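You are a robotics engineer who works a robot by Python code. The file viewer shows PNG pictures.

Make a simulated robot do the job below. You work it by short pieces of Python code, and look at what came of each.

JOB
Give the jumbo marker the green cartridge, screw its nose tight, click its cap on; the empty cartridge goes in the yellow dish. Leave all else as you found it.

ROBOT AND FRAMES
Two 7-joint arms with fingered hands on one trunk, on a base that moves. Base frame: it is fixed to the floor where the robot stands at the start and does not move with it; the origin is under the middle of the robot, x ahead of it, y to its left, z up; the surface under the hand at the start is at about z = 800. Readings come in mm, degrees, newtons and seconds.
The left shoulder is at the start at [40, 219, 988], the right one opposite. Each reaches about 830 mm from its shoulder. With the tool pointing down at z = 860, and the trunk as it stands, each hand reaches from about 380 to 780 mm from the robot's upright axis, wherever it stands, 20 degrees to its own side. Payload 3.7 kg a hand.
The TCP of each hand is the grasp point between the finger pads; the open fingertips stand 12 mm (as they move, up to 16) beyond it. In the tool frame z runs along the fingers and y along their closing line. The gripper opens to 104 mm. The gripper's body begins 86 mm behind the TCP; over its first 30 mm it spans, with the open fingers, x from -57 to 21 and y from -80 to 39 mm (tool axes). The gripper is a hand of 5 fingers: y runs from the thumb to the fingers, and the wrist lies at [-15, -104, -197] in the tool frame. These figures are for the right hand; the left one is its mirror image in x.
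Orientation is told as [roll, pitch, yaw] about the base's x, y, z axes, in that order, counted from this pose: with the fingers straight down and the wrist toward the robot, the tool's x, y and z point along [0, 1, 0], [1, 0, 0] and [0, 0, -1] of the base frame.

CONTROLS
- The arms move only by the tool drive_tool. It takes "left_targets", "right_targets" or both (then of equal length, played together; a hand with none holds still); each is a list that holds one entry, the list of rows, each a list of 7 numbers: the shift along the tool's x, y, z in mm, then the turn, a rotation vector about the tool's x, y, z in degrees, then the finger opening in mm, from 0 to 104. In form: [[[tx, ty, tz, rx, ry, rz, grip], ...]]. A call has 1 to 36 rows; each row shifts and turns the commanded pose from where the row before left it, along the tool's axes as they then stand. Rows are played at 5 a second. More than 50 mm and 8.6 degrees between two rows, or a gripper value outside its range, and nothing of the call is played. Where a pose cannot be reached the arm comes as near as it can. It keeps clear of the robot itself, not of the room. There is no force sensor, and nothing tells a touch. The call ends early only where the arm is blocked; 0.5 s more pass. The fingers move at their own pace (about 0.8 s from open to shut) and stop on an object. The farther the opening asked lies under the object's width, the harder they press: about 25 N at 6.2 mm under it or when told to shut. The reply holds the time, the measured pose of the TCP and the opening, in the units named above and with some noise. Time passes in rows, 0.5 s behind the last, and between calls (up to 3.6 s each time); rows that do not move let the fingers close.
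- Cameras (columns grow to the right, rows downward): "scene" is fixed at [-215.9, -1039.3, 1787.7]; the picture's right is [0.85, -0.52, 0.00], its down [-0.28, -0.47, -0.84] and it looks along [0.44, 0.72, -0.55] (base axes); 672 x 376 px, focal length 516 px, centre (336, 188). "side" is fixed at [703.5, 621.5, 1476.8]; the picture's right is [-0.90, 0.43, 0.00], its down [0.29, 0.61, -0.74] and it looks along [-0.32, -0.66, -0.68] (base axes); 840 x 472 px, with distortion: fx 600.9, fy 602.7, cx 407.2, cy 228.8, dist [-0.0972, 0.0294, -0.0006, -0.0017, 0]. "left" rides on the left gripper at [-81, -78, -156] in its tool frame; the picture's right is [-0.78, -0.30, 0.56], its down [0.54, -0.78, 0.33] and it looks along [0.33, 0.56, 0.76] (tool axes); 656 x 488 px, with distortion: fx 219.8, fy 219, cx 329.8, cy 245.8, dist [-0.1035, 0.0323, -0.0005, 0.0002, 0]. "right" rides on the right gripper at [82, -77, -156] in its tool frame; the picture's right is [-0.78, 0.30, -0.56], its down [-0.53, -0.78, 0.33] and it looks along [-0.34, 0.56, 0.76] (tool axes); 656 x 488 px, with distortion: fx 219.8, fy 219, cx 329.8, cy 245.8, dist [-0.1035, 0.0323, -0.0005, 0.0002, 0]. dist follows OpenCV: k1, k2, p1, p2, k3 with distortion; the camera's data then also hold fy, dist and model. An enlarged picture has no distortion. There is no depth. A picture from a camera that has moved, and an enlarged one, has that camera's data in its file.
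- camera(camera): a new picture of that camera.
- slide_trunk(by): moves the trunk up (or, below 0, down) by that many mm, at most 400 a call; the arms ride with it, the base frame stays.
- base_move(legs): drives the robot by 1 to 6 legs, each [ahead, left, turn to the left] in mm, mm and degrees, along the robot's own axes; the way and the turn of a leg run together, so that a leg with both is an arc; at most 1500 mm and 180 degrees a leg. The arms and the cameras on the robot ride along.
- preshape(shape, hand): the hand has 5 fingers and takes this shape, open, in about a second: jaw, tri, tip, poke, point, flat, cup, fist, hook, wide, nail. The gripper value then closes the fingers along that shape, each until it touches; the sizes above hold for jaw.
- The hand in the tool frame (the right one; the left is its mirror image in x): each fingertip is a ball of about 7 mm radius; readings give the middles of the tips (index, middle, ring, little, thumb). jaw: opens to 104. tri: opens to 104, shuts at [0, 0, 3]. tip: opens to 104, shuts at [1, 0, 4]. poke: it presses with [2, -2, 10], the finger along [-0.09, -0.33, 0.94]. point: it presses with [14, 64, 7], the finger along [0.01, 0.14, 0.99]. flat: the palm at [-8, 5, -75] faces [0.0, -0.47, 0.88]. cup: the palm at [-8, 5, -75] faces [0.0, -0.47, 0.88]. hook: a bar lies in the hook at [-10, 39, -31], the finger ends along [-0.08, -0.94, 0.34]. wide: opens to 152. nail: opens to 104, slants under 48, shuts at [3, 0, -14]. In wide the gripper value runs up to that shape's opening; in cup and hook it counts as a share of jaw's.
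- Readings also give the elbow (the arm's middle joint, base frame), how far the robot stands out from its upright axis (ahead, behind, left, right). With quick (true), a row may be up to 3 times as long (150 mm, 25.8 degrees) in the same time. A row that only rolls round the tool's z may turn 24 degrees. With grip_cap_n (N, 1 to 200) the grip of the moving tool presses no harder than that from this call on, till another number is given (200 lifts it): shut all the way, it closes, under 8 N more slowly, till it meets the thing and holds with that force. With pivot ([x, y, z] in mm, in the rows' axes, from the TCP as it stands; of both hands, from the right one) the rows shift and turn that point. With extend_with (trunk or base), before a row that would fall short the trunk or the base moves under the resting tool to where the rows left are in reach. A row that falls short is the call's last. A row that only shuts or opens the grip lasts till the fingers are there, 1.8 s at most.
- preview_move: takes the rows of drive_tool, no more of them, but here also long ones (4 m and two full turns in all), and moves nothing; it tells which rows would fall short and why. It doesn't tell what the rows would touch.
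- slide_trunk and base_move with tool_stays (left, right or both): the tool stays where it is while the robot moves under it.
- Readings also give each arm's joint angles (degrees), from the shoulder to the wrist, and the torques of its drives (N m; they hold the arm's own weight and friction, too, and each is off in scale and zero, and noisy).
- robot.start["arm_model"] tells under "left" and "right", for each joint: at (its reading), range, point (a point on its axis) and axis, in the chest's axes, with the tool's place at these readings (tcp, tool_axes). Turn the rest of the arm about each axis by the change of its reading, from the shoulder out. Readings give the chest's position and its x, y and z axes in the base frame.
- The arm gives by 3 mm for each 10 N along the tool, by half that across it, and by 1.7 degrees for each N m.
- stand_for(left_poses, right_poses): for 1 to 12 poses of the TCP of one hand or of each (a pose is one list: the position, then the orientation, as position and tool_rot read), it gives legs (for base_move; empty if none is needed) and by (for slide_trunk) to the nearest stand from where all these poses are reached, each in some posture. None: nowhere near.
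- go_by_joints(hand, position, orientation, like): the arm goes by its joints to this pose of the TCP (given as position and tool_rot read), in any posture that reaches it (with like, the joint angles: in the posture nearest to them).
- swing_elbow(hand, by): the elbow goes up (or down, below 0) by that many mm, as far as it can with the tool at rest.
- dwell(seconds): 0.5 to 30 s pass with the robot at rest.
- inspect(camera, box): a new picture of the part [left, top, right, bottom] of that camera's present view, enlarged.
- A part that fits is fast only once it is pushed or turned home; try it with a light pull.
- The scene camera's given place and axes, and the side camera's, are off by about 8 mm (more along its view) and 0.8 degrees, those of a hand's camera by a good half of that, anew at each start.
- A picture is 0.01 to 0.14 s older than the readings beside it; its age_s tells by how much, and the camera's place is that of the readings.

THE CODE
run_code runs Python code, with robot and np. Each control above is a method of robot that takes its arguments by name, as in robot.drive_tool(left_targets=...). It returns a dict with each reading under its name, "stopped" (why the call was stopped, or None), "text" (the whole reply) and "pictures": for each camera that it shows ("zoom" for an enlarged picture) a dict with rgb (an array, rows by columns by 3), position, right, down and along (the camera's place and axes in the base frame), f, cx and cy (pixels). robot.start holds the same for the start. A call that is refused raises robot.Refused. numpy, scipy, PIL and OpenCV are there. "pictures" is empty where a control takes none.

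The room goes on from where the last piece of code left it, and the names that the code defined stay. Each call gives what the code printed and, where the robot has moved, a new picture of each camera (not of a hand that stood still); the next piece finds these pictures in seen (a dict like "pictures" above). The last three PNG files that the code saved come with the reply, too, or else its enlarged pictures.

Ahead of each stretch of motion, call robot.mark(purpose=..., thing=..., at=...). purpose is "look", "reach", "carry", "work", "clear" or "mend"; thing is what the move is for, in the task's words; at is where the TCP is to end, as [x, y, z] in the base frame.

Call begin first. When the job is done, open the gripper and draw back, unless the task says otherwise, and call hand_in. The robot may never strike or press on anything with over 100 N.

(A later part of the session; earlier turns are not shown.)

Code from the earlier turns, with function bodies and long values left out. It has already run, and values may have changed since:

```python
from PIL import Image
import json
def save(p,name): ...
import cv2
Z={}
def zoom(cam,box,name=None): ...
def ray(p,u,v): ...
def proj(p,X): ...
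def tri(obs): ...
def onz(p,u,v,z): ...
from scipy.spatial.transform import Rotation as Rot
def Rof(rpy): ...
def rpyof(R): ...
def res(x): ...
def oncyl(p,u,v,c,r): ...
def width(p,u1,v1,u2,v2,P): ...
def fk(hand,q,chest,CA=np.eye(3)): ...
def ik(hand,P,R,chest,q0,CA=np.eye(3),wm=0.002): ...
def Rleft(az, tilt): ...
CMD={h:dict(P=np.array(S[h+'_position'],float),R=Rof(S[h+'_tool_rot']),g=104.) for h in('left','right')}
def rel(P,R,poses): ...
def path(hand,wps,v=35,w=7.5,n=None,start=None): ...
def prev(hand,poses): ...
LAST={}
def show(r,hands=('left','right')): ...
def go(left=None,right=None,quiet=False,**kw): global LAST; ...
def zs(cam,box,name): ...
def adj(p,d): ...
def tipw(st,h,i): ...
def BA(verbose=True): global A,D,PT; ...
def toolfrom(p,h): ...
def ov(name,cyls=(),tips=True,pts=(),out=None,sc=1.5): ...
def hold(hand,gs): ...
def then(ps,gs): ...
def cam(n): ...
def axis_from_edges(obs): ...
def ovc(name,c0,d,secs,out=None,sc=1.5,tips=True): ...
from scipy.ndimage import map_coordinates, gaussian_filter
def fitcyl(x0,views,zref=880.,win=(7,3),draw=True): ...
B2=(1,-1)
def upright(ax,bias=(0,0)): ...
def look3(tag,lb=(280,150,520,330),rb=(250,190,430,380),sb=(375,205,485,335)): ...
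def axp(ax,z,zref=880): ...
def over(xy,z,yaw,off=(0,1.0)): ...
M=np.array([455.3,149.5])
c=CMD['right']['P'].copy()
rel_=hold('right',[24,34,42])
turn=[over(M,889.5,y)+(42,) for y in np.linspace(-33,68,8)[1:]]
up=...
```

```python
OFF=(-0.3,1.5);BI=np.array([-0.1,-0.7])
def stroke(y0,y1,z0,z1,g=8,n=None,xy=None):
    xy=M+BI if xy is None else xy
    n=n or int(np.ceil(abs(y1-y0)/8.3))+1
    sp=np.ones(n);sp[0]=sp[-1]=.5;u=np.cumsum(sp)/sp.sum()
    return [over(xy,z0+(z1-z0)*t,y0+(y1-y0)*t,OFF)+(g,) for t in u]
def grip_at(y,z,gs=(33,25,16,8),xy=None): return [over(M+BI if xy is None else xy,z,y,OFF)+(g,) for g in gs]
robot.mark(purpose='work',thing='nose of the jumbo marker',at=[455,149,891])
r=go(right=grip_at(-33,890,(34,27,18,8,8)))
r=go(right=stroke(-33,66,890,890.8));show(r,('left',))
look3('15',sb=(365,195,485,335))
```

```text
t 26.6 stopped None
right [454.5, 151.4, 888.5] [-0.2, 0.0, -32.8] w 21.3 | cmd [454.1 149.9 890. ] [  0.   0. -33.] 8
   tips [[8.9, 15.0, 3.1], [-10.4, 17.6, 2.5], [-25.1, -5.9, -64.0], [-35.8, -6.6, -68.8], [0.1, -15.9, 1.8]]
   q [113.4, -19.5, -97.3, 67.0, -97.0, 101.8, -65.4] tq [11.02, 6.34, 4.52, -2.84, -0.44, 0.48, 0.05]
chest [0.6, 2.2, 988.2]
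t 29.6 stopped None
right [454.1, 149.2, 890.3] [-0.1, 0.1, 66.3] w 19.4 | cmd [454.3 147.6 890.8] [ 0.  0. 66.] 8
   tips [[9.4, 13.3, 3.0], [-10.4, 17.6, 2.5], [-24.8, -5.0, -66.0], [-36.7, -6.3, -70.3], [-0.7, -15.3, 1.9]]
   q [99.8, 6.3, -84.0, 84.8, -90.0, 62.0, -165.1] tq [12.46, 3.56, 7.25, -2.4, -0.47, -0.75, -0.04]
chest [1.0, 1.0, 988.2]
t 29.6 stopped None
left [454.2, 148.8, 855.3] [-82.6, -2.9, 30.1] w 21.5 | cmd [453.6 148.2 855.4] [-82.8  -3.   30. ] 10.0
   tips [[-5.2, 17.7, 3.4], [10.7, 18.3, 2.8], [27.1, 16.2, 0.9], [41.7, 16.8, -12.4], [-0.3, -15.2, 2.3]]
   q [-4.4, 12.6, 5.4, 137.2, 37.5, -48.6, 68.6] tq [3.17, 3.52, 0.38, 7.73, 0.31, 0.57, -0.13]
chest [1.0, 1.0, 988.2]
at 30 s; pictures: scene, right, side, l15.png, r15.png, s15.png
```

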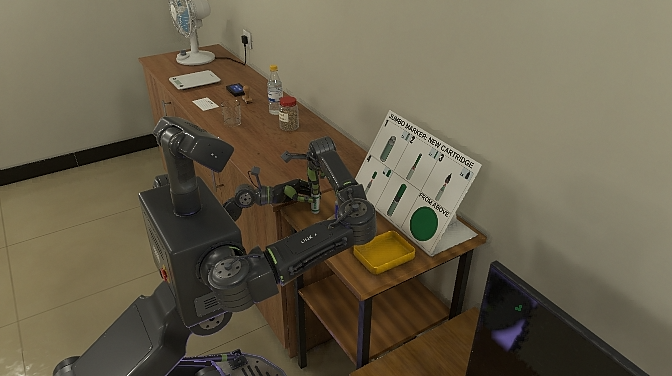

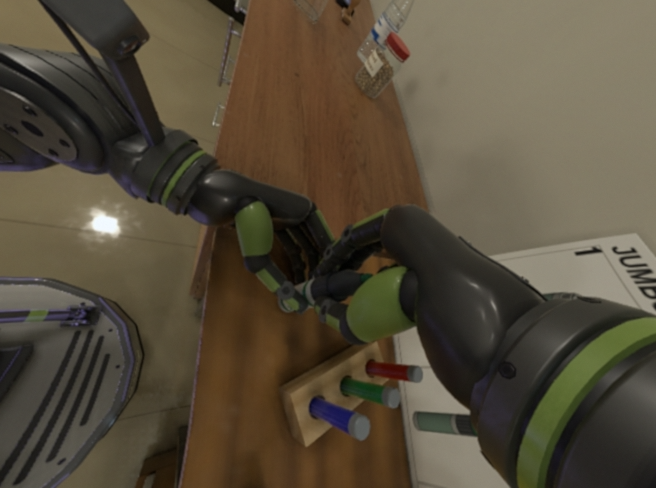

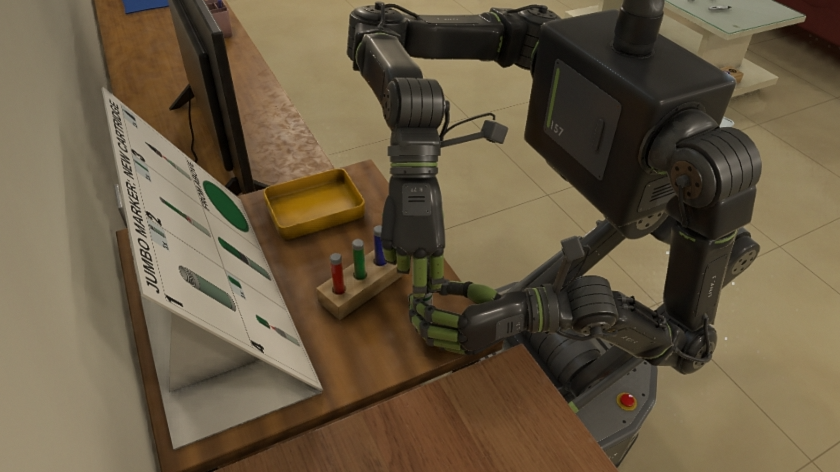

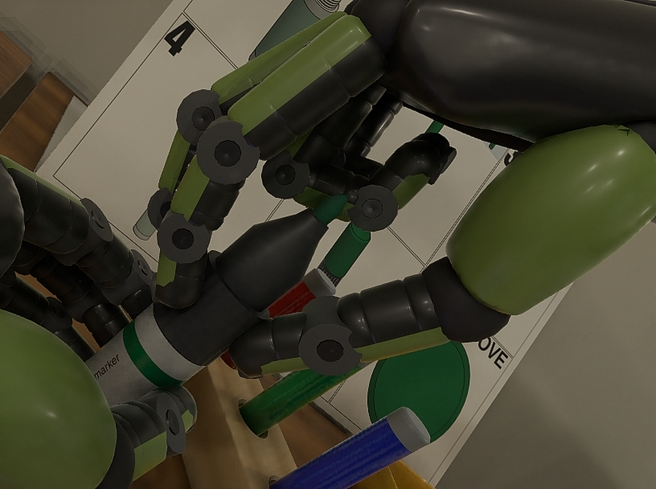

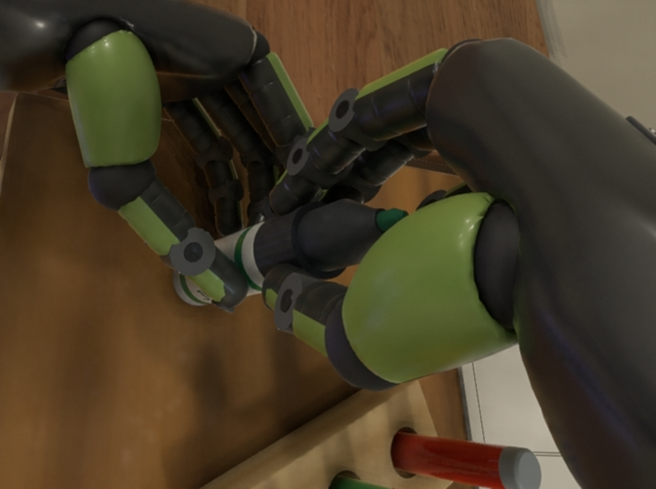

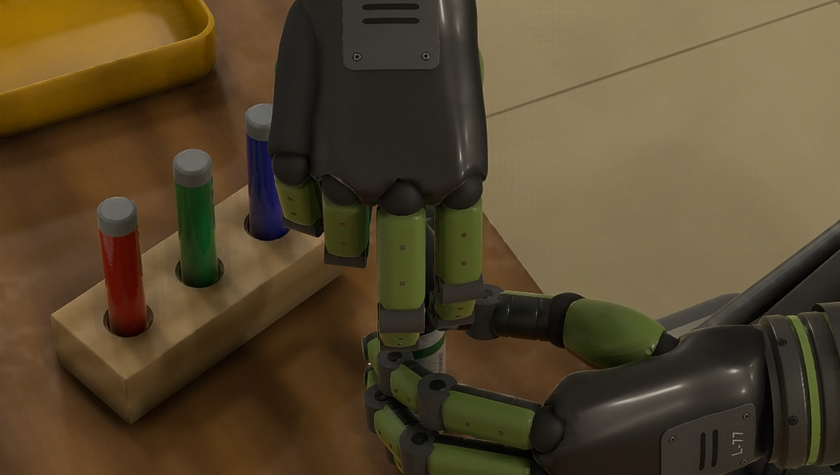

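```python
zs('left',[320,200,440,300],'l16');zs('scene',[290,160,345,220],'c4')
a=np.hstack([Z['l13']['rgb'],Z['l16']['rgb']]);Image.fromarray((255*(a/255.)**.6).astype(np.uint8)).save('cmp.png')
```

```text
at 30 s; pictures: l16.png, c4.png, cmp.png
```

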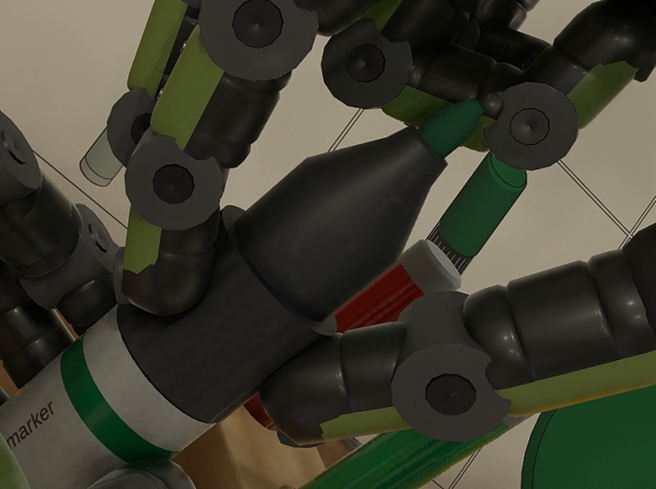

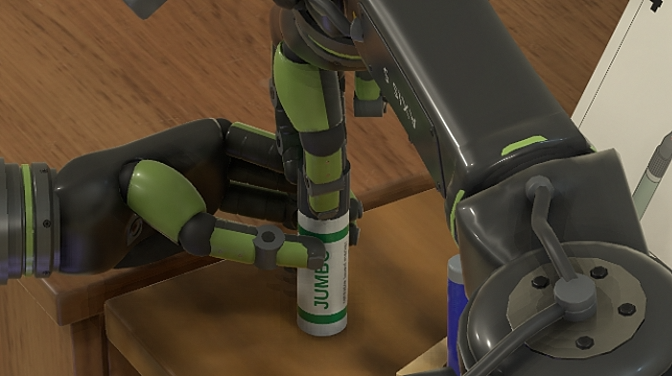

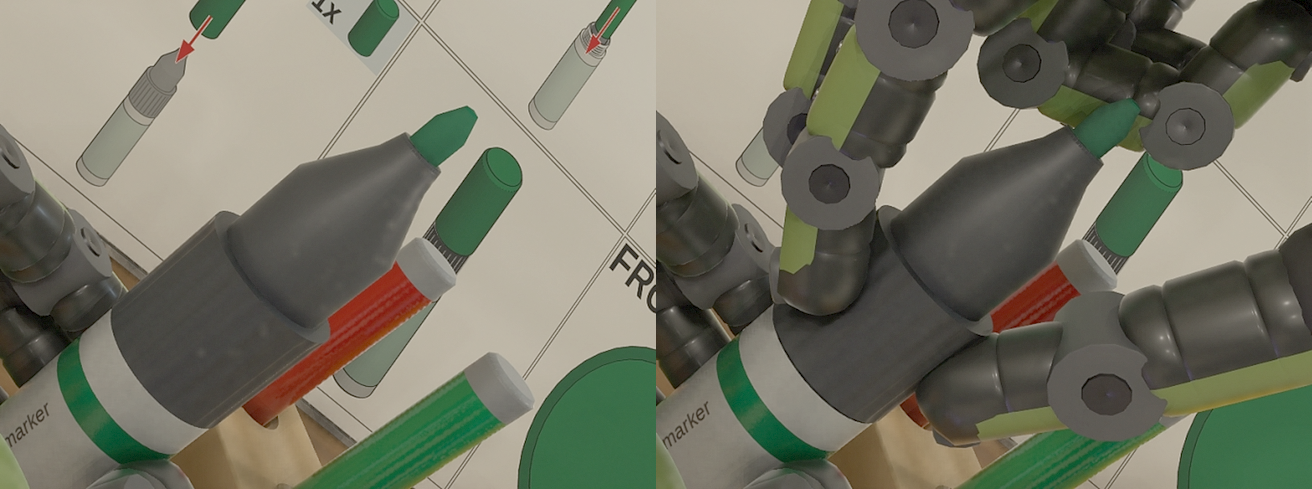

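```python
def rel(P,R,poses):
    rows=[]
    for p,r,g in poses:
        rows.append([round(float(x),4)+0. for x in[*(R.T@(p-P)),*np.degrees(Rot.from_matrix(R.T@r).as_rotvec()),np.clip(g,0,104)]]);P,R=p,r
    return rows
def regrip(y0,y1,z,xy=None,gs=(27,17,8)):
    xy=M+BI if xy is None else xy
    c=CMD['right'];s=np.sign(y1-y0);ps=[(c['P'],c['R'],40)]
    mid=np.r_[xy,z];ps.append((mid,Rof([0,0,y0+s*6]),41))
    for y in np.linspace(y0+s*6,y1-s*6,6)[1:]: ps.append((mid,Rof([0,0,y]),41))
    ps.append(over(xy,z,y1,OFF)+(37,))
    return ps+grip_at(y1,z,gs,xy)
BI=np.array([-0.1,-1.1])
robot.mark(purpose='work',thing='nose of the jumbo marker',at=[455,149,893])
r=go(right=regrip(66,-33,891)+stroke(-33,66,891,892.2))
zs('left',[320,200,440,300],'l17')
r=go(right=regrip(66,-33,892)+stroke(-33,66,892,894));show(r,('left',))
zs('left',[320,200,440,300],'l18');zs('scene',[290,160,345,220],'c5')
def cmp(*ns,g=.6,out='cmp.png'):
    a=np.hstack([cv2.copyMakeBorder(Z[n]['rgb'],0,489-Z[n]['rgb'].shape[0],0,0,0) for n in ns]);Image.fromarray((255*(a/255.)**g).astype(np.uint8)).save(out)
cmp('l17','l18')
```

```text
t 36.6 stopped None
right [454.8, 150.1, 891.9] [0.0, 0.2, 66.2] w 19.4 | cmd [454.3 147.2 892.2] [ 0.  0. 66.] 8
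   tips [[8.4, 17.4, 4.4], [-8.9, 17.4, 2.2], [-25.3, -4.1, -65.6], [-36.7, -6.3, -70.3], [0.9, -15.5, 1.1]]
   q [99.6, 6.1, -83.1, 84.2, -90.1, 62.9, -165.4] tq [11.9, 2.48, 7.29, -1.81, -0.27, -0.78, -0.01]
chest [0.8, -0.2, 987.0]
t 43.3 stopped None
right [455.6, 150.4, 893.6] [-0.3, 0.1, 66.2] w 21.1 | cmd [454.3 147.2 894. ] [ 0.  0. 66.] 8
   tips [[8.1, 17.8, 2.8], [-9.9, 16.8, 3.2], [-23.7, -4.0, -65.1], [-37.0, -4.1, -70.1], [0.9, -14.7, 2.1]]
   q [99.7, 6.1, -83.3, 84.3, -90.2, 62.6, -165.3] tq [13.35, 3.0, 8.36, -1.44, -0.43, -1.23, 0.04]
chest [0.4, 1.6, 987.2]
t 43.3 stopped None
left [454.1, 149.3, 855.5] [-82.6, -2.9, 30.1] w 21.6 | cmd [453.6 148.2 855.4] [-82.8  -3.   30. ] 10.0
   tips [[-5.2, 17.7, 3.4], [10.7, 18.3, 2.8], [27.4, 17.9, 0.5], [41.7, 16.8, -12.4], [-1.3, -14.3, 1.8]]
   q [-4.4, 12.6, 5.4, 137.2, 37.6, -48.5, 68.5] tq [3.2, 3.53, -0.07, 6.99, 0.38, 0.51, -0.19]
chest [0.4, 1.6, 987.2]
at 43 s; pictures: scene, right, side, l18.png, c5.png, cmp.png
```

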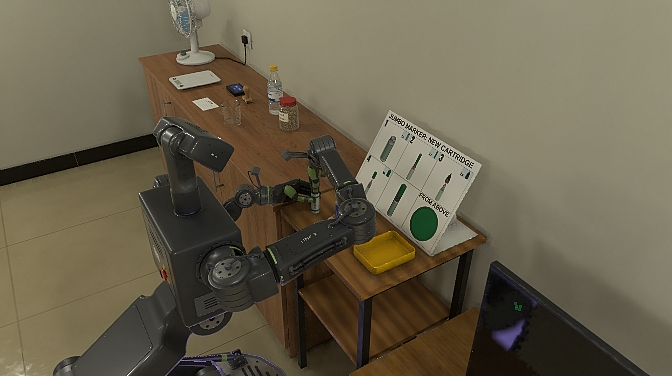

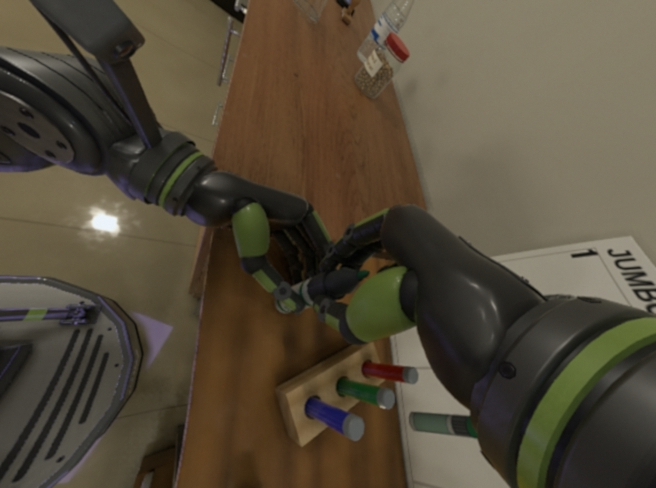

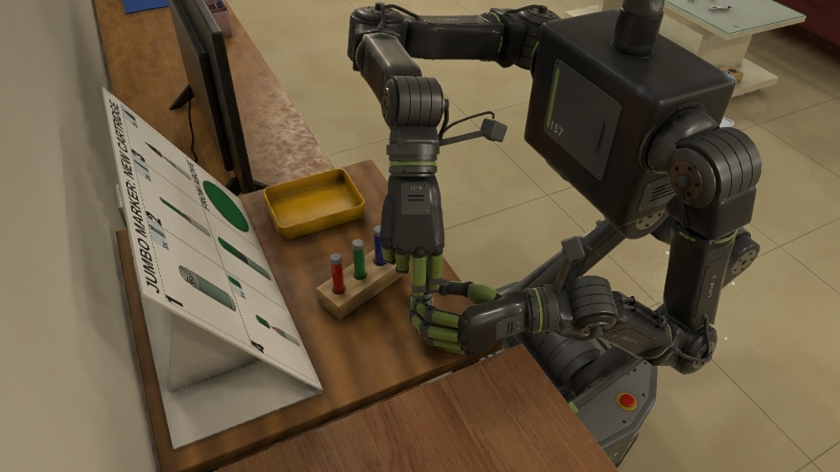

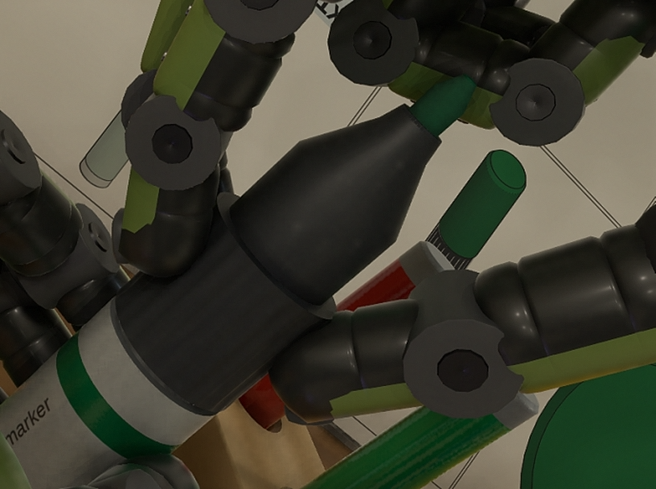

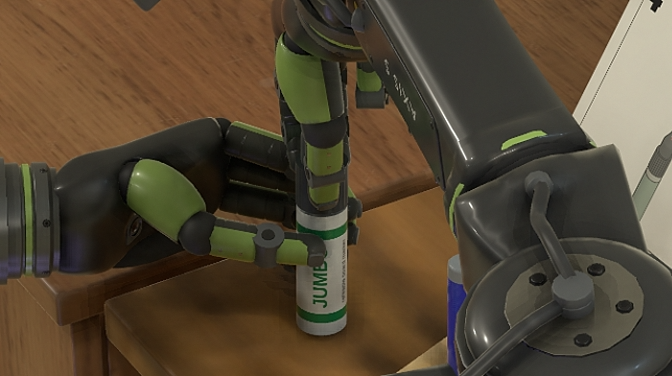

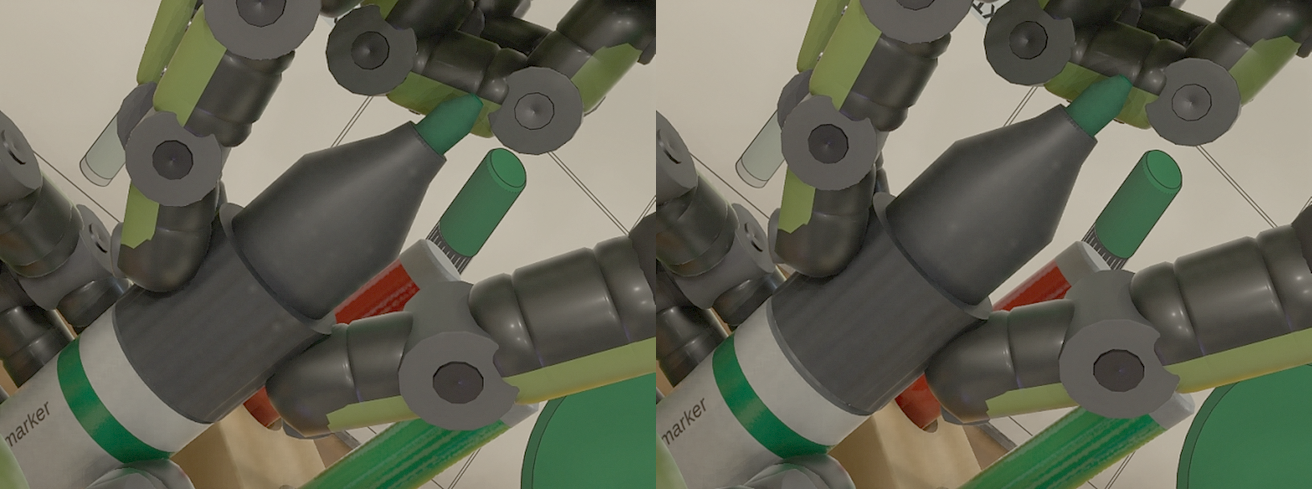

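```python
c=CMD['right']
robot.mark(purpose='work',thing='nose of the jumbo marker',at=[455,149,898])
r=go(right=[(c['P']+[0,-.3*i,1.5*i],c['R'],8) for i in(1,2,3)]);show(r,('left',))
zs('left',[320,200,440,300],'l19');zs('scene',[290,160,345,220],'c6');cmp('l18','l19')
```

```text
t 44.3 stopped None
right [455.6, 147.9, 896.3] [-0.2, 0.1, 66.1] w 20.9 | cmd [454.3 146.3 898.5] [ 0.  0. 66.] 8
   tips [[8.1, 17.8, 2.8], [-7.7, 17.8, 2.9], [-23.7, -4.0, -65.1], [-37.0, -4.1, -70.1], [0.9, -14.7, 2.1]]
   q [99.9, 6.2, -83.1, 84.1, -89.9, 63.0, -165.5] tq [14.77, 2.43, 9.48, -1.95, -0.3, -1.24, 0.12]
chest [0.4, 1.4, 987.2]
t 44.3 stopped None
left [452.8, 149.0, 857.4] [-82.8, -3.1, 30.1] w 21.8 | cmd [453.6 148.2 855.4] [-82.8  -3.   30. ] 10.0
   tips [[-5.2, 17.7, 3.4], [10.7, 18.3, 2.8], [27.4, 17.9, 0.5], [41.7, 16.8, -12.4], [-1.3, -14.3, 1.8]]
   q [-4.3, 12.6, 5.4, 137.4, 37.6, -48.5, 68.6] tq [2.36, 3.15, 0.55, 5.39, -0.14, 0.0, -0.21]
chest [0.4, 1.4, 987.2]
at 44 s; pictures: scene, side, l19.png, c6.png, cmp.png
```

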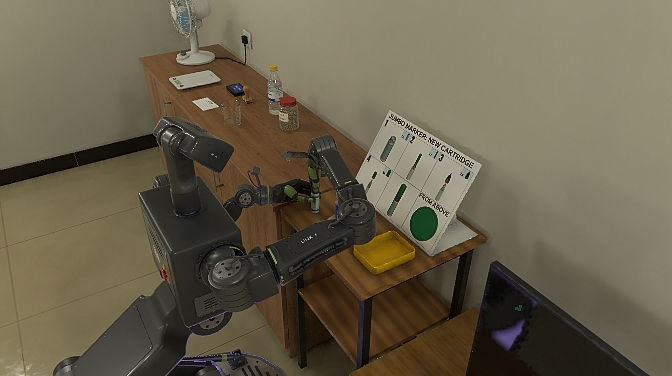

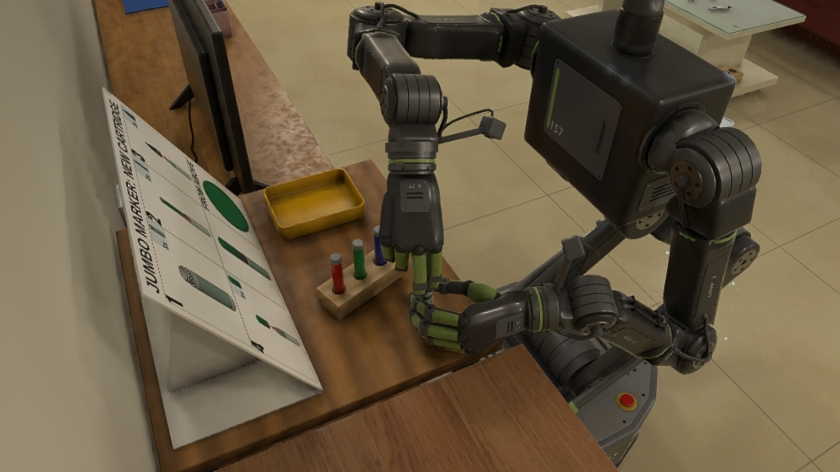

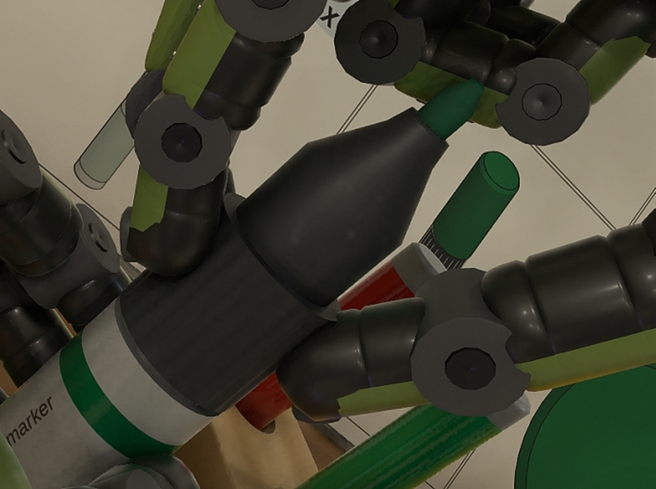

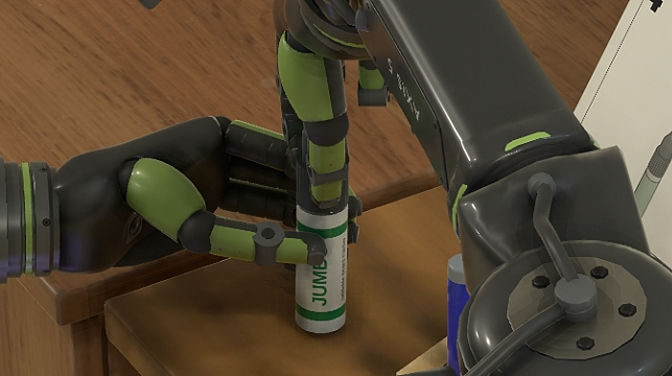

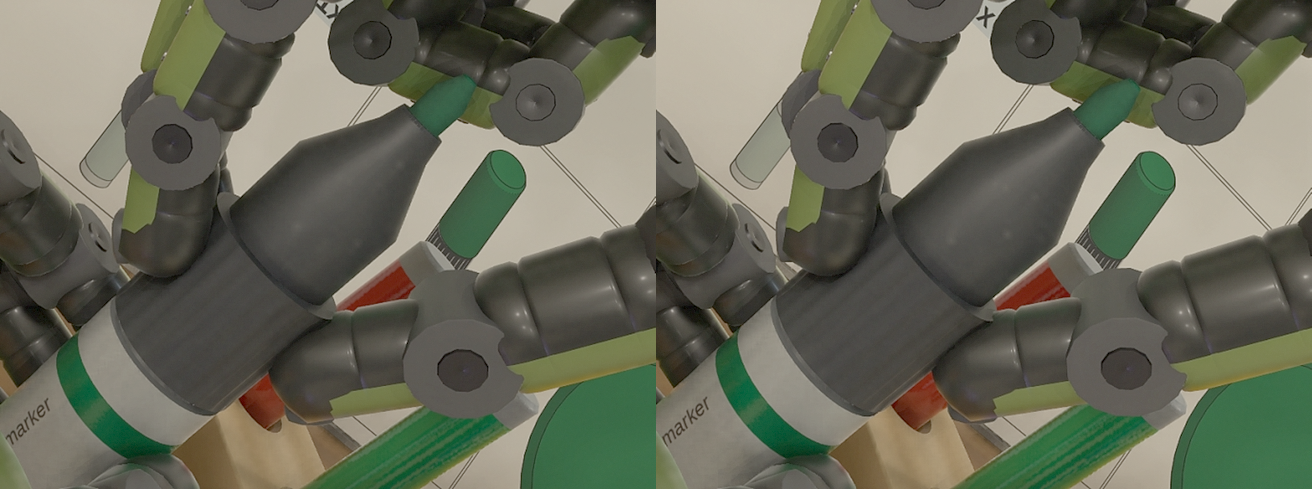

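```python
c=CMD['right'];BI=np.array([-0.3,-1.5])
robot.mark(purpose='work',thing='nose of the jumbo marker',at=[455,149,896])
ps=[(c['P']+[0,0,-4.5],c['R'],8)];CMD0=dict(c);CMD['right']=dict(c,P=ps[0][0]);ps+=regrip(66,-33,892.5);CMD['right']=CMD0
r=go(right=ps+stroke(-33,66,892.5,896.5));show(r,('left',))
zs('left',[320,200,440,300],'l20');zs('scene',[290,160,345,220],'c7');cmp('l18','l20')
```

```text
t 51.2 stopped None
right [455.3, 149.7, 895.3] [-0.1, 0.1, 66.2] w 19.8 | cmd [454.1 146.8 896.5] [ 0.  0. 66.] 8
   tips [[9.3, 18.0, 3.2], [-9.0, 17.3, 2.4], [-24.5, -4.0, -65.8], [-37.0, -4.1, -70.1], [-0.2, -15.8, 2.7]]
   q [100.0, 6.0, -83.4, 84.1, -89.8, 62.7, -165.4] tq [13.6, 1.96, 9.48, -1.47, -0.1, -1.12, 0.1]
chest [0.9, 1.3, 989.9]
t 51.2 stopped None
left [452.9, 148.2, 858.1] [-82.7, -3.1, 30.1] w 22.1 | cmd [453.6 148.2 855.4] [-82.8  -3.   30. ] 10.0
   tips [[-5.2, 17.7, 3.4], [10.7, 18.3, 2.8], [26.4, 18.8, -0.4], [41.7, 16.8, -12.4], [0.0, -14.5, 2.0]]
   q [-4.6, 12.6, 5.4, 137.3, 37.7, -48.2, 68.4] tq [3.32, 3.42, 0.21, 5.9, -0.17, 0.18, -0.12]
chest [0.9, 1.3, 989.9]
at 51 s; pictures: scene, side, l20.png, c7.png, cmp.png
```

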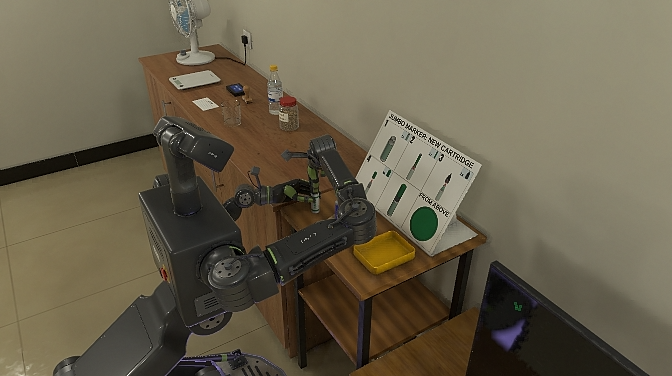

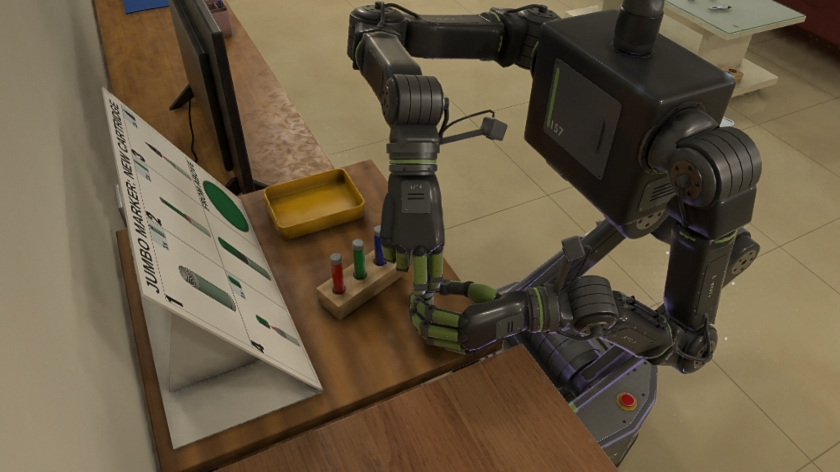

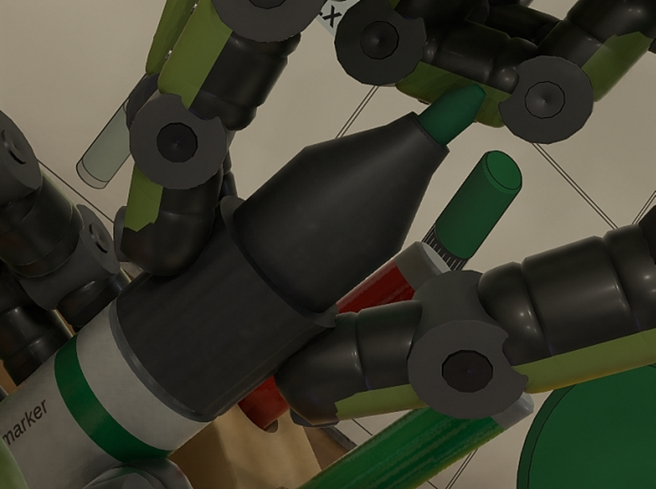

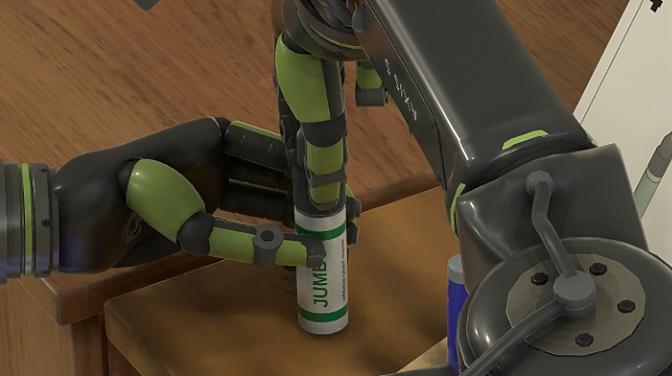

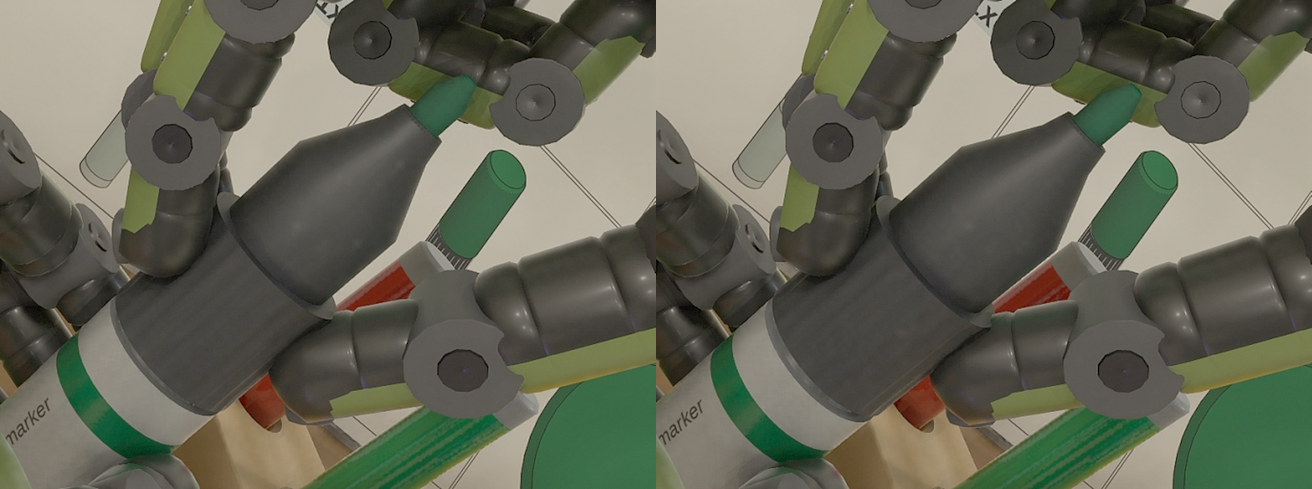

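```python
import matplotlib
matplotlib.use('Agg');import matplotlib.pyplot as plt
def profile(n,xy=None,z0=855,z1=885,side=0):
    xy=M if xy is None else xy
    p=cam(n);v=p['position'][:2]-xy;a=np.arctan2(v[1],v[0]);zz=np.arange(z0,z1,.1);out=[]
    for da in np.radians(np.linspace(-20,20,9)+side):
        q=np.c_[np.tile(xy+13*np.array([np.cos(a+da),np.sin(a+da)]),(len(zz),1)),zz];u=proj(p,q)
        out.append(map_coordinates(Z[n]['rgb'][...,0].astype(float),u[:,::-1].T,order=1))
    return zz,np.mean(out,0)
def seam(names):
    plt.figure(figsize=(10,5))
    for n in names:
        zz,I=profile(n);g=np.gradient(gaussian_filter(I,1.5));i=np.argmax(g*(zz>862)*(zz<873));plt.plot(zz-zz[i],I,label=n)
    plt.legend();plt.grid();plt.xlim(-8,14);plt.xticks(range(-8,15));plt.savefig('prof.png');plt.close()
seam(['l13','l16','l17','l18','l20'])
```

```text
Traceback (most recent call last):
  File "code35", line 1, in <module>
    import matplotlib
ModuleNotFoundError: No module named 'matplotlib'
at 51 s; pictures: none, as the robot has not moved
```

```python
def unwrap(n,xy=None,z0=858,z1=886,half=50,rad=13,sc=16):
    xy=M if xy is None else xy
    p=cam(n);v=p['position'][:2]-xy;a=np.arctan2(v[1],v[0]);zz=np.arange(z1,z0,-1/sc);aa=a+np.radians(np.linspace(-half,half,160))
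    Aa,Zz=np.meshgrid(aa,zz);q=np.stack([xy[0]+rad*np.cos(Aa),xy[1]+rad*np.sin(Aa),Zz],-1).reshape(-1,3);u=proj(p,q)
    return zz,np.stack([map_coordinates(Z[n]['rgb'][...,k].astype(float),u[:,::-1].T,order=1).reshape(Aa.shape) for k in range(3)],-1)
def seam(names,xy=None):
    ims=[]
    for n in names:
        zz,im=unwrap(n,xy);I=gaussian_filter(im[:,65:95,0].mean(1),2);g=np.gradient(I)
        i=np.argmin(g*(zz>862)*(zz<871)); j=np.argmax(g*(zz>zz[i]+2)*(zz<zz[i]+9))
        print(n,'ring top',zz[i].round(2),'white top above ring',(zz[j]-zz[i]).round(2))
        im=np.roll(im,300-i,0);im=(255*(im/255)**.5).astype(np.uint8).copy()
        for k in range(0,15): cv2.line(im,(0,300-16*k),(12 if k%5 else 30,300-16*k),(255,255,0),1)
        ims.append(im)
    Image.fromarray(np.hstack(ims)).save('seam.png')
seam(['l13','l16','l17','l18','l19','l20'])
```

```text
l13 ring top 865.69 white top above ring 7.88
l16 ring top 865.94 white top above ring 8.06
l17 ring top 864.94 white top above ring 8.0
l18 ring top 868.25 white top above ring 8.06
l19 ring top 869.19 white top above ring 8.12
l20 ring top 867.19 white top above ring 8.0
at 51 s; pictures: seam.png
```

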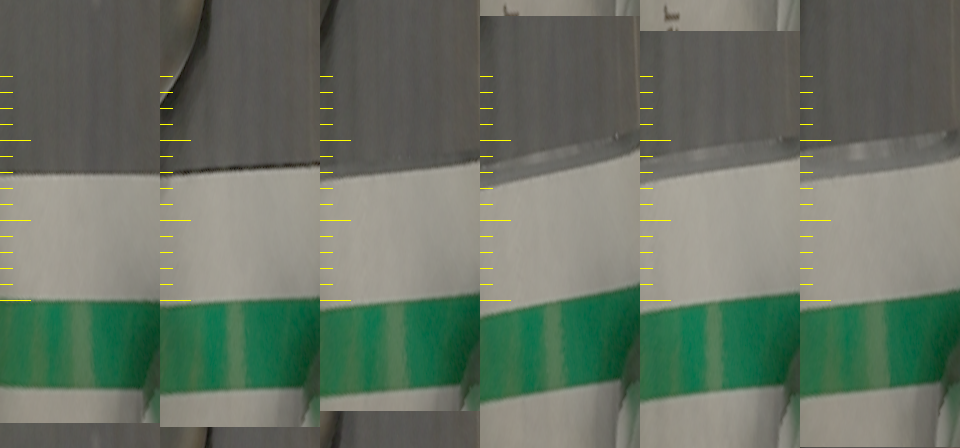

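```python
BI=np.array([-0.3,-1.5]);NST=4
def unscrew(zg,rise,tag,ease=2.0):
    global NST
    c=dict(CMD['right']);ps=[]
    if ease: ps=[(c['P']+[0,0,-ease],c['R'],8)];CMD['right']=dict(c,P=ps[0][0])
    ps+=regrip(66,-33,zg);CMD['right']=c
    r=go(right=ps+stroke(-33,66,zg,zg+rise),quiet=True);NST+=1
    print(NST,'R',r['right_position'],CMD['right']['P'].round(1),r['right_joint torques'],'L',r['left_position'],r['left_joint torques'])
    zs('left',[320,200,440,300],'l'+tag);return r
robot.mark(purpose='work',thing='nose of the jumbo marker',at=[455,149,894])
r=unscrew(891.5,2.5,'21',3.0)
seam(['l13','l18','l20','l21'])
```

```text
5 R [454.6, 150.8, 893.6] [454.1 146.8 894. ] [13.72, 2.8, 7.95, -1.74, -0.3, -0.74, 0.1] L [455.2, 147.7, 855.9] [3.7, 3.84, 0.73, 6.73, 0.12, 0.54, -0.09]
l13 ring top 865.69 white top above ring 7.88
l18 ring top 868.25 white top above ring 8.06
l20 ring top 867.19 white top above ring 8.0
l21 ring top 867.38 white top above ring 8.12
at 58 s; pictures: scene, side, l21.png, seam.png
```

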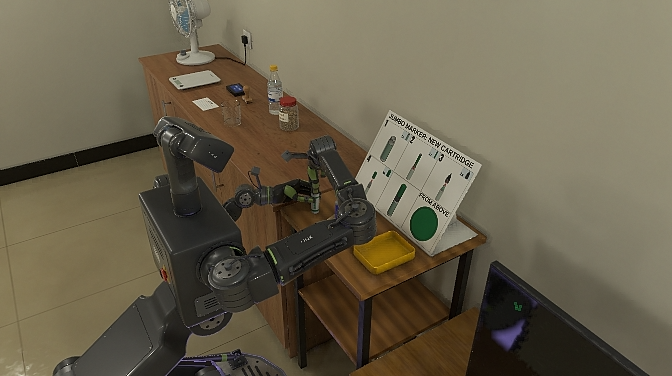

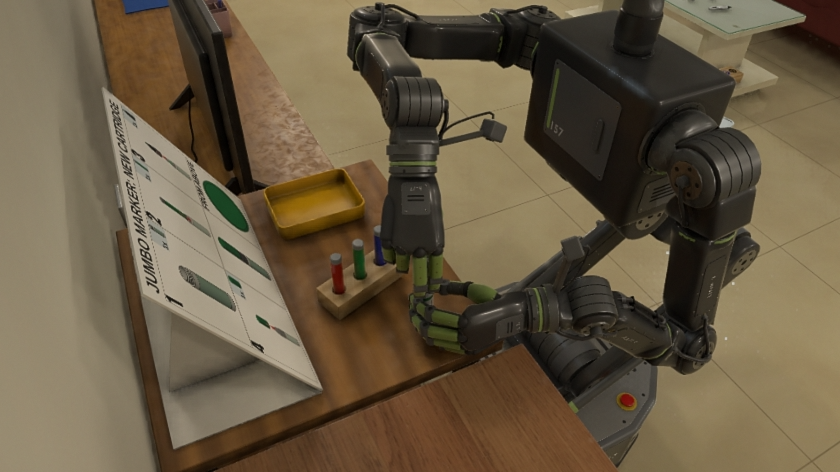

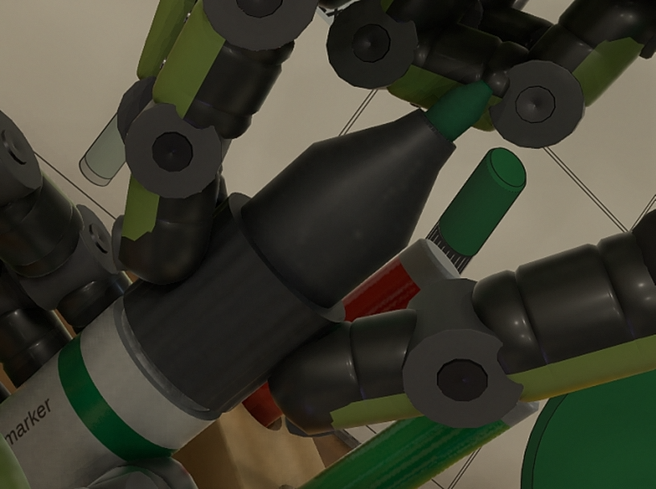

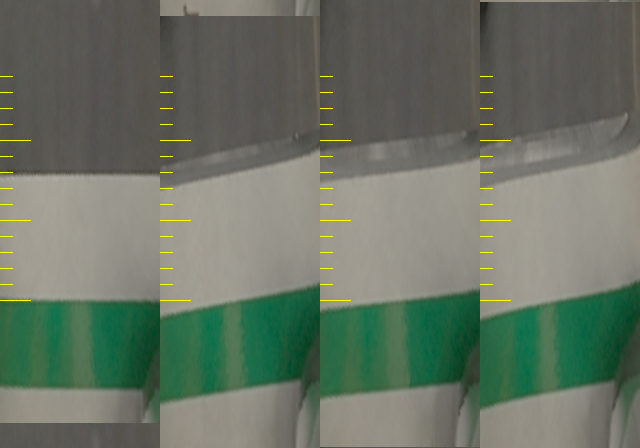

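```python
import re
def aim(hand):
    est=[]
    for sh in([0,0,0],[.33,.33,.33],[-.33,-.33,-.33]):
        t=robot.preview_move(**{hand+'_targets':[[sh+[0,0,0,float(CMD[hand]['g'])]]]})['text']
        T=np.array(json.loads(re.search(r'\[\[.*\]\]',t).group(0)));R=CMD[hand]['R']
        est.append(T-np.array(LAST[hand+'_fingertips'])@R.T-R@np.array(sh))
    est=np.concatenate(est);return est.mean(0),est.std(0)
for h in('left','right'): print(h,[x.round(2) for x in aim(h)],CMD[h]['P'].round(2),LAST[h+'_position'])
print(LAST['text'])
```

```text
left [array([452.79, 148.04, 856.48]), array([0.38, 0.64, 0.48])] [453.56 148.18 855.39] [455.2, 147.7, 855.9]
right [array([455.  , 149.04, 893.84]), array([0.34, 0.43, 0.38])] [454.12 146.75 894.  ] [454.6, 150.8, 893.6]
time: 58.2
left_position: [455.2, 147.7, 855.9]
left_tool_rot: [-82.7, -3.0, 30.1]
left_width: 21.6
left_shape: jaw
left_fingertips: [[-5.2, 17.7, 3.4], [11.4, 17.9, 3.4], [26.1, 16.6, 1.1], [41.7, 16.8, -12.4], [-1.2, -14.7, 2.6]]
left_joint angles: [-4.3, 12.6, 5.4, 137.3, 37.5, -48.7, 68.6]
left_joint torques: [3.7, 3.84, 0.73, 6.73, 0.12, 0.54, -0.09]
left_elbow: [35.0, 290.1, 676.7]
right_position: [454.6, 150.8, 893.6]
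right_tool_rot: [-0.2, 0.0, 66.1]
right_width: 19.7
right_shape: tri
right_fingertips: [[9.0, 17.2, 4.1], [-9.8, 17.0, 3.1], [-24.5, -4.0, -65.8], [-37.0, -5.5, -70.8], [0.8, -16.9, 2.6]]
right_joint angles: [100.0, 6.1, -83.6, 84.3, -90.0, 62.4, -165.1]
right_joint torques: [13.72, 2.8, 7.95, -1.74, -0.3, -0.74, 0.1]
right_elbow: [352.9, -232.8, 1044.6]
right joints allow a turn about the tool's z of: [100.0, 0.0]
trunk travel left (down, up): [-225.0, 246.0]
robot x, y, heading: [1.8, 3.1, 0.2]
stands out: [521.0, 428.0, 348.0, 292.0]
chest position: [0.4, 0.2, 987.8]
chest axes: [[1.0, 0.0, -0.0009], [0.0, 1.0, -0.001], [0.0009, 0.001, 1.0]]
at 58 s; pictures: scene, side
```

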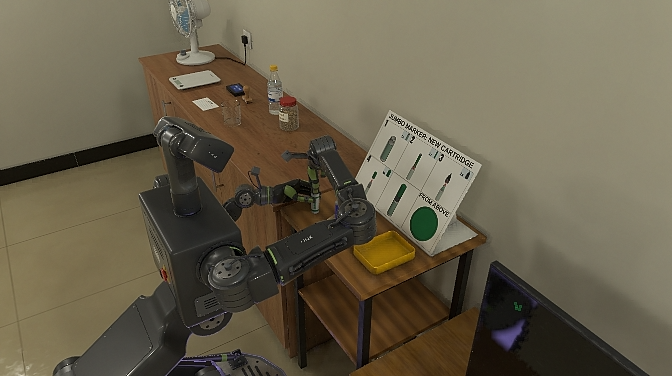

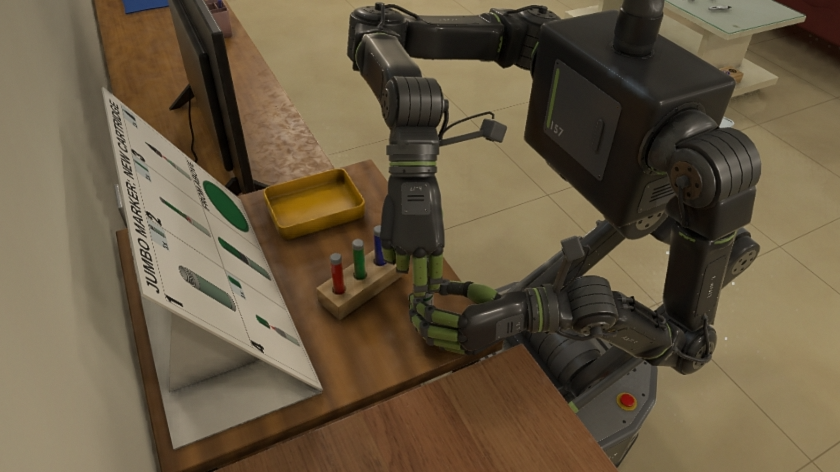

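```python
CMD['right']['P']=np.array([455.0,149.05,893.85]);CMD['left']['P']=np.array([452.8,148.05,856.5])
BI=np.array([0.,-0.7])
robot.mark(purpose='work',thing='nose of the jumbo marker',at=[455,149,895])
r=unscrew(891.8,3.0,'22',1.2)
seam(['l13','l20','l21','l22'])
```

```text
6 R [453.4, 148.3, 892.8] [454.4 147.6 894.8] [12.79, 2.04, 8.68, -1.11, -0.05, -0.76, 0.17] L [454.8, 147.6, 856.1] [3.54, 2.96, 0.87, 6.35, -0.16, 0.51, -0.12]
l13 ring top 865.69 white top above ring 7.88
l20 ring top 867.19 white top above ring 8.0
l21 ring top 867.38 white top above ring 8.12
l22 ring top 866.38 white top above ring 8.06
at 65 s; pictures: scene, side, l22.png, seam.png
```

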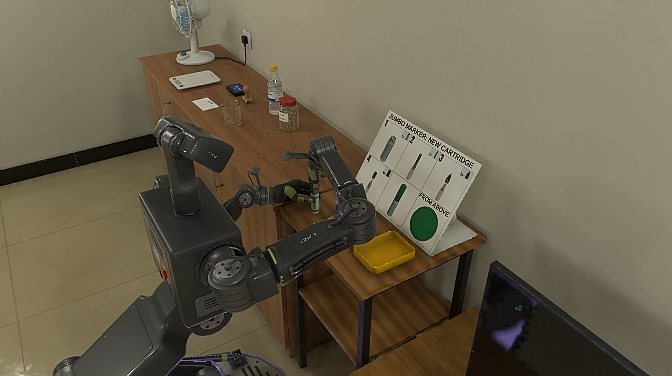

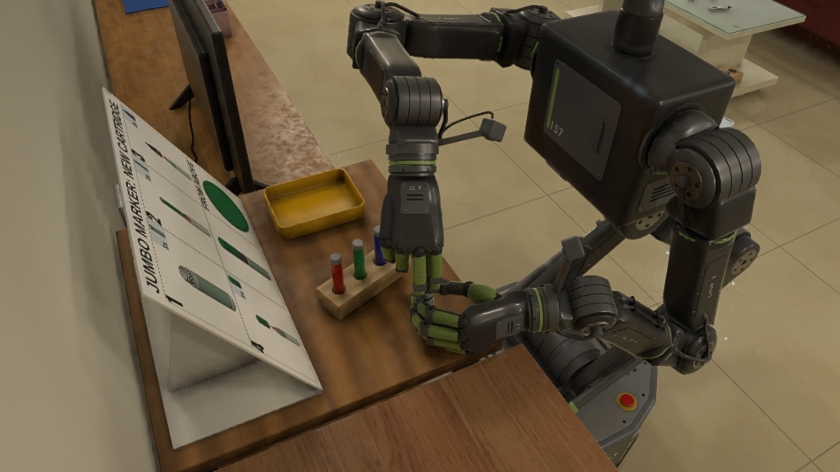

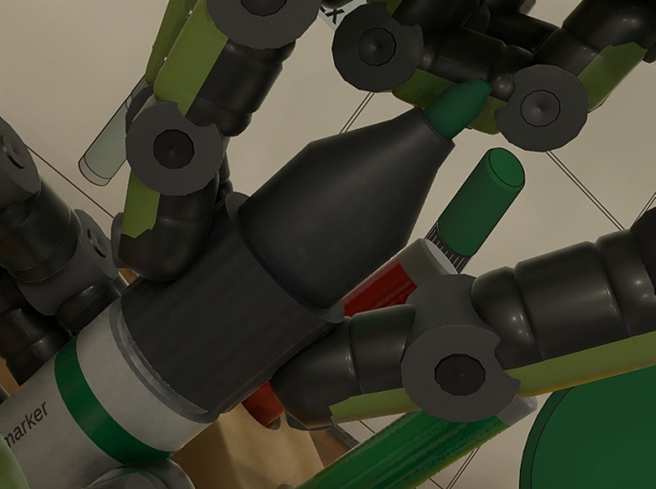

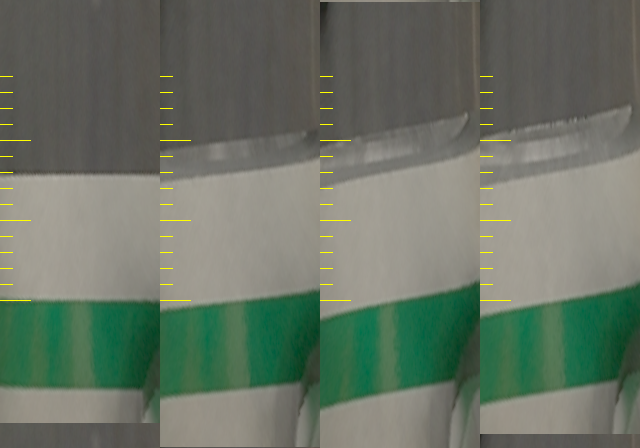

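```python
r=unscrew(892.2,3.2,'23',1.8)
seam(['l13','l21','l22','l23'])
```

```text
7 R [453.1, 148.6, 893.3] [454.4 147.6 895.4] [13.14, 3.12, 8.61, -1.11, -0.11, -0.73, 0.19] L [453.1, 149.3, 857.0] [2.95, 2.73, 0.82, 5.73, -0.45, 0.43, -0.11]
l13 ring top 865.69 white top above ring 7.88
l21 ring top 867.38 white top above ring 8.12
l22 ring top 866.38 white top above ring 8.06
l23 ring top 866.25 white top above ring 8.12
at 72 s; pictures: scene, side, l23.png, seam.png
```

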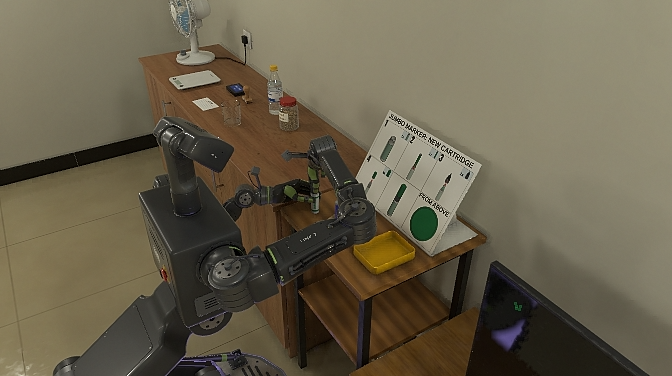

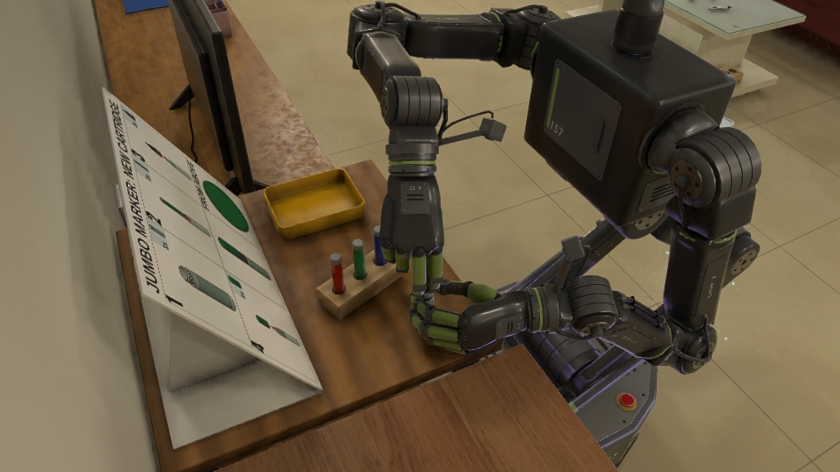

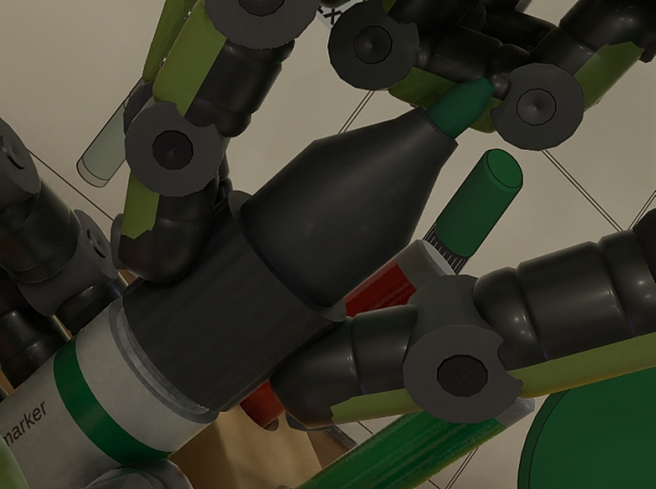

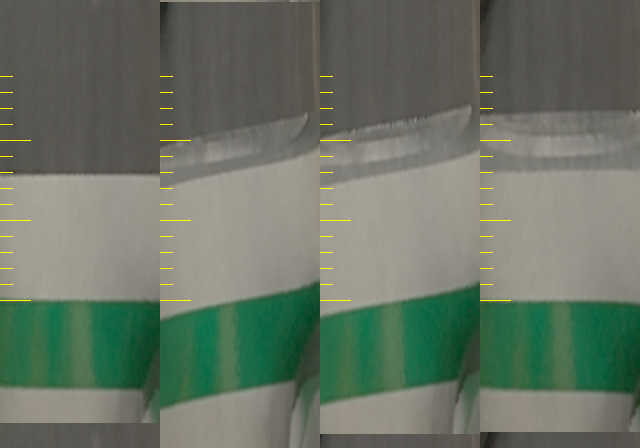

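```python
r=unscrew(892.6,3.2,'24',2.0)
seam(['l13','l22','l23','l24'])
```

```text
8 R [455.7, 148.0, 893.8] [454.4 147.6 895.8] [13.91, 1.54, 8.57, -1.67, 0.04, -0.85, 0.09] L [452.9, 149.4, 857.2] [3.06, 2.78, 0.54, 5.64, -0.53, 0.25, -0.13]
l13 ring top 865.69 white top above ring 7.88
l22 ring top 866.38 white top above ring 8.06
l23 ring top 866.25 white top above ring 8.12
l24 ring top 865.69 white top above ring 8.12
at 80 s; pictures: scene, side, l24.png, seam.png
```

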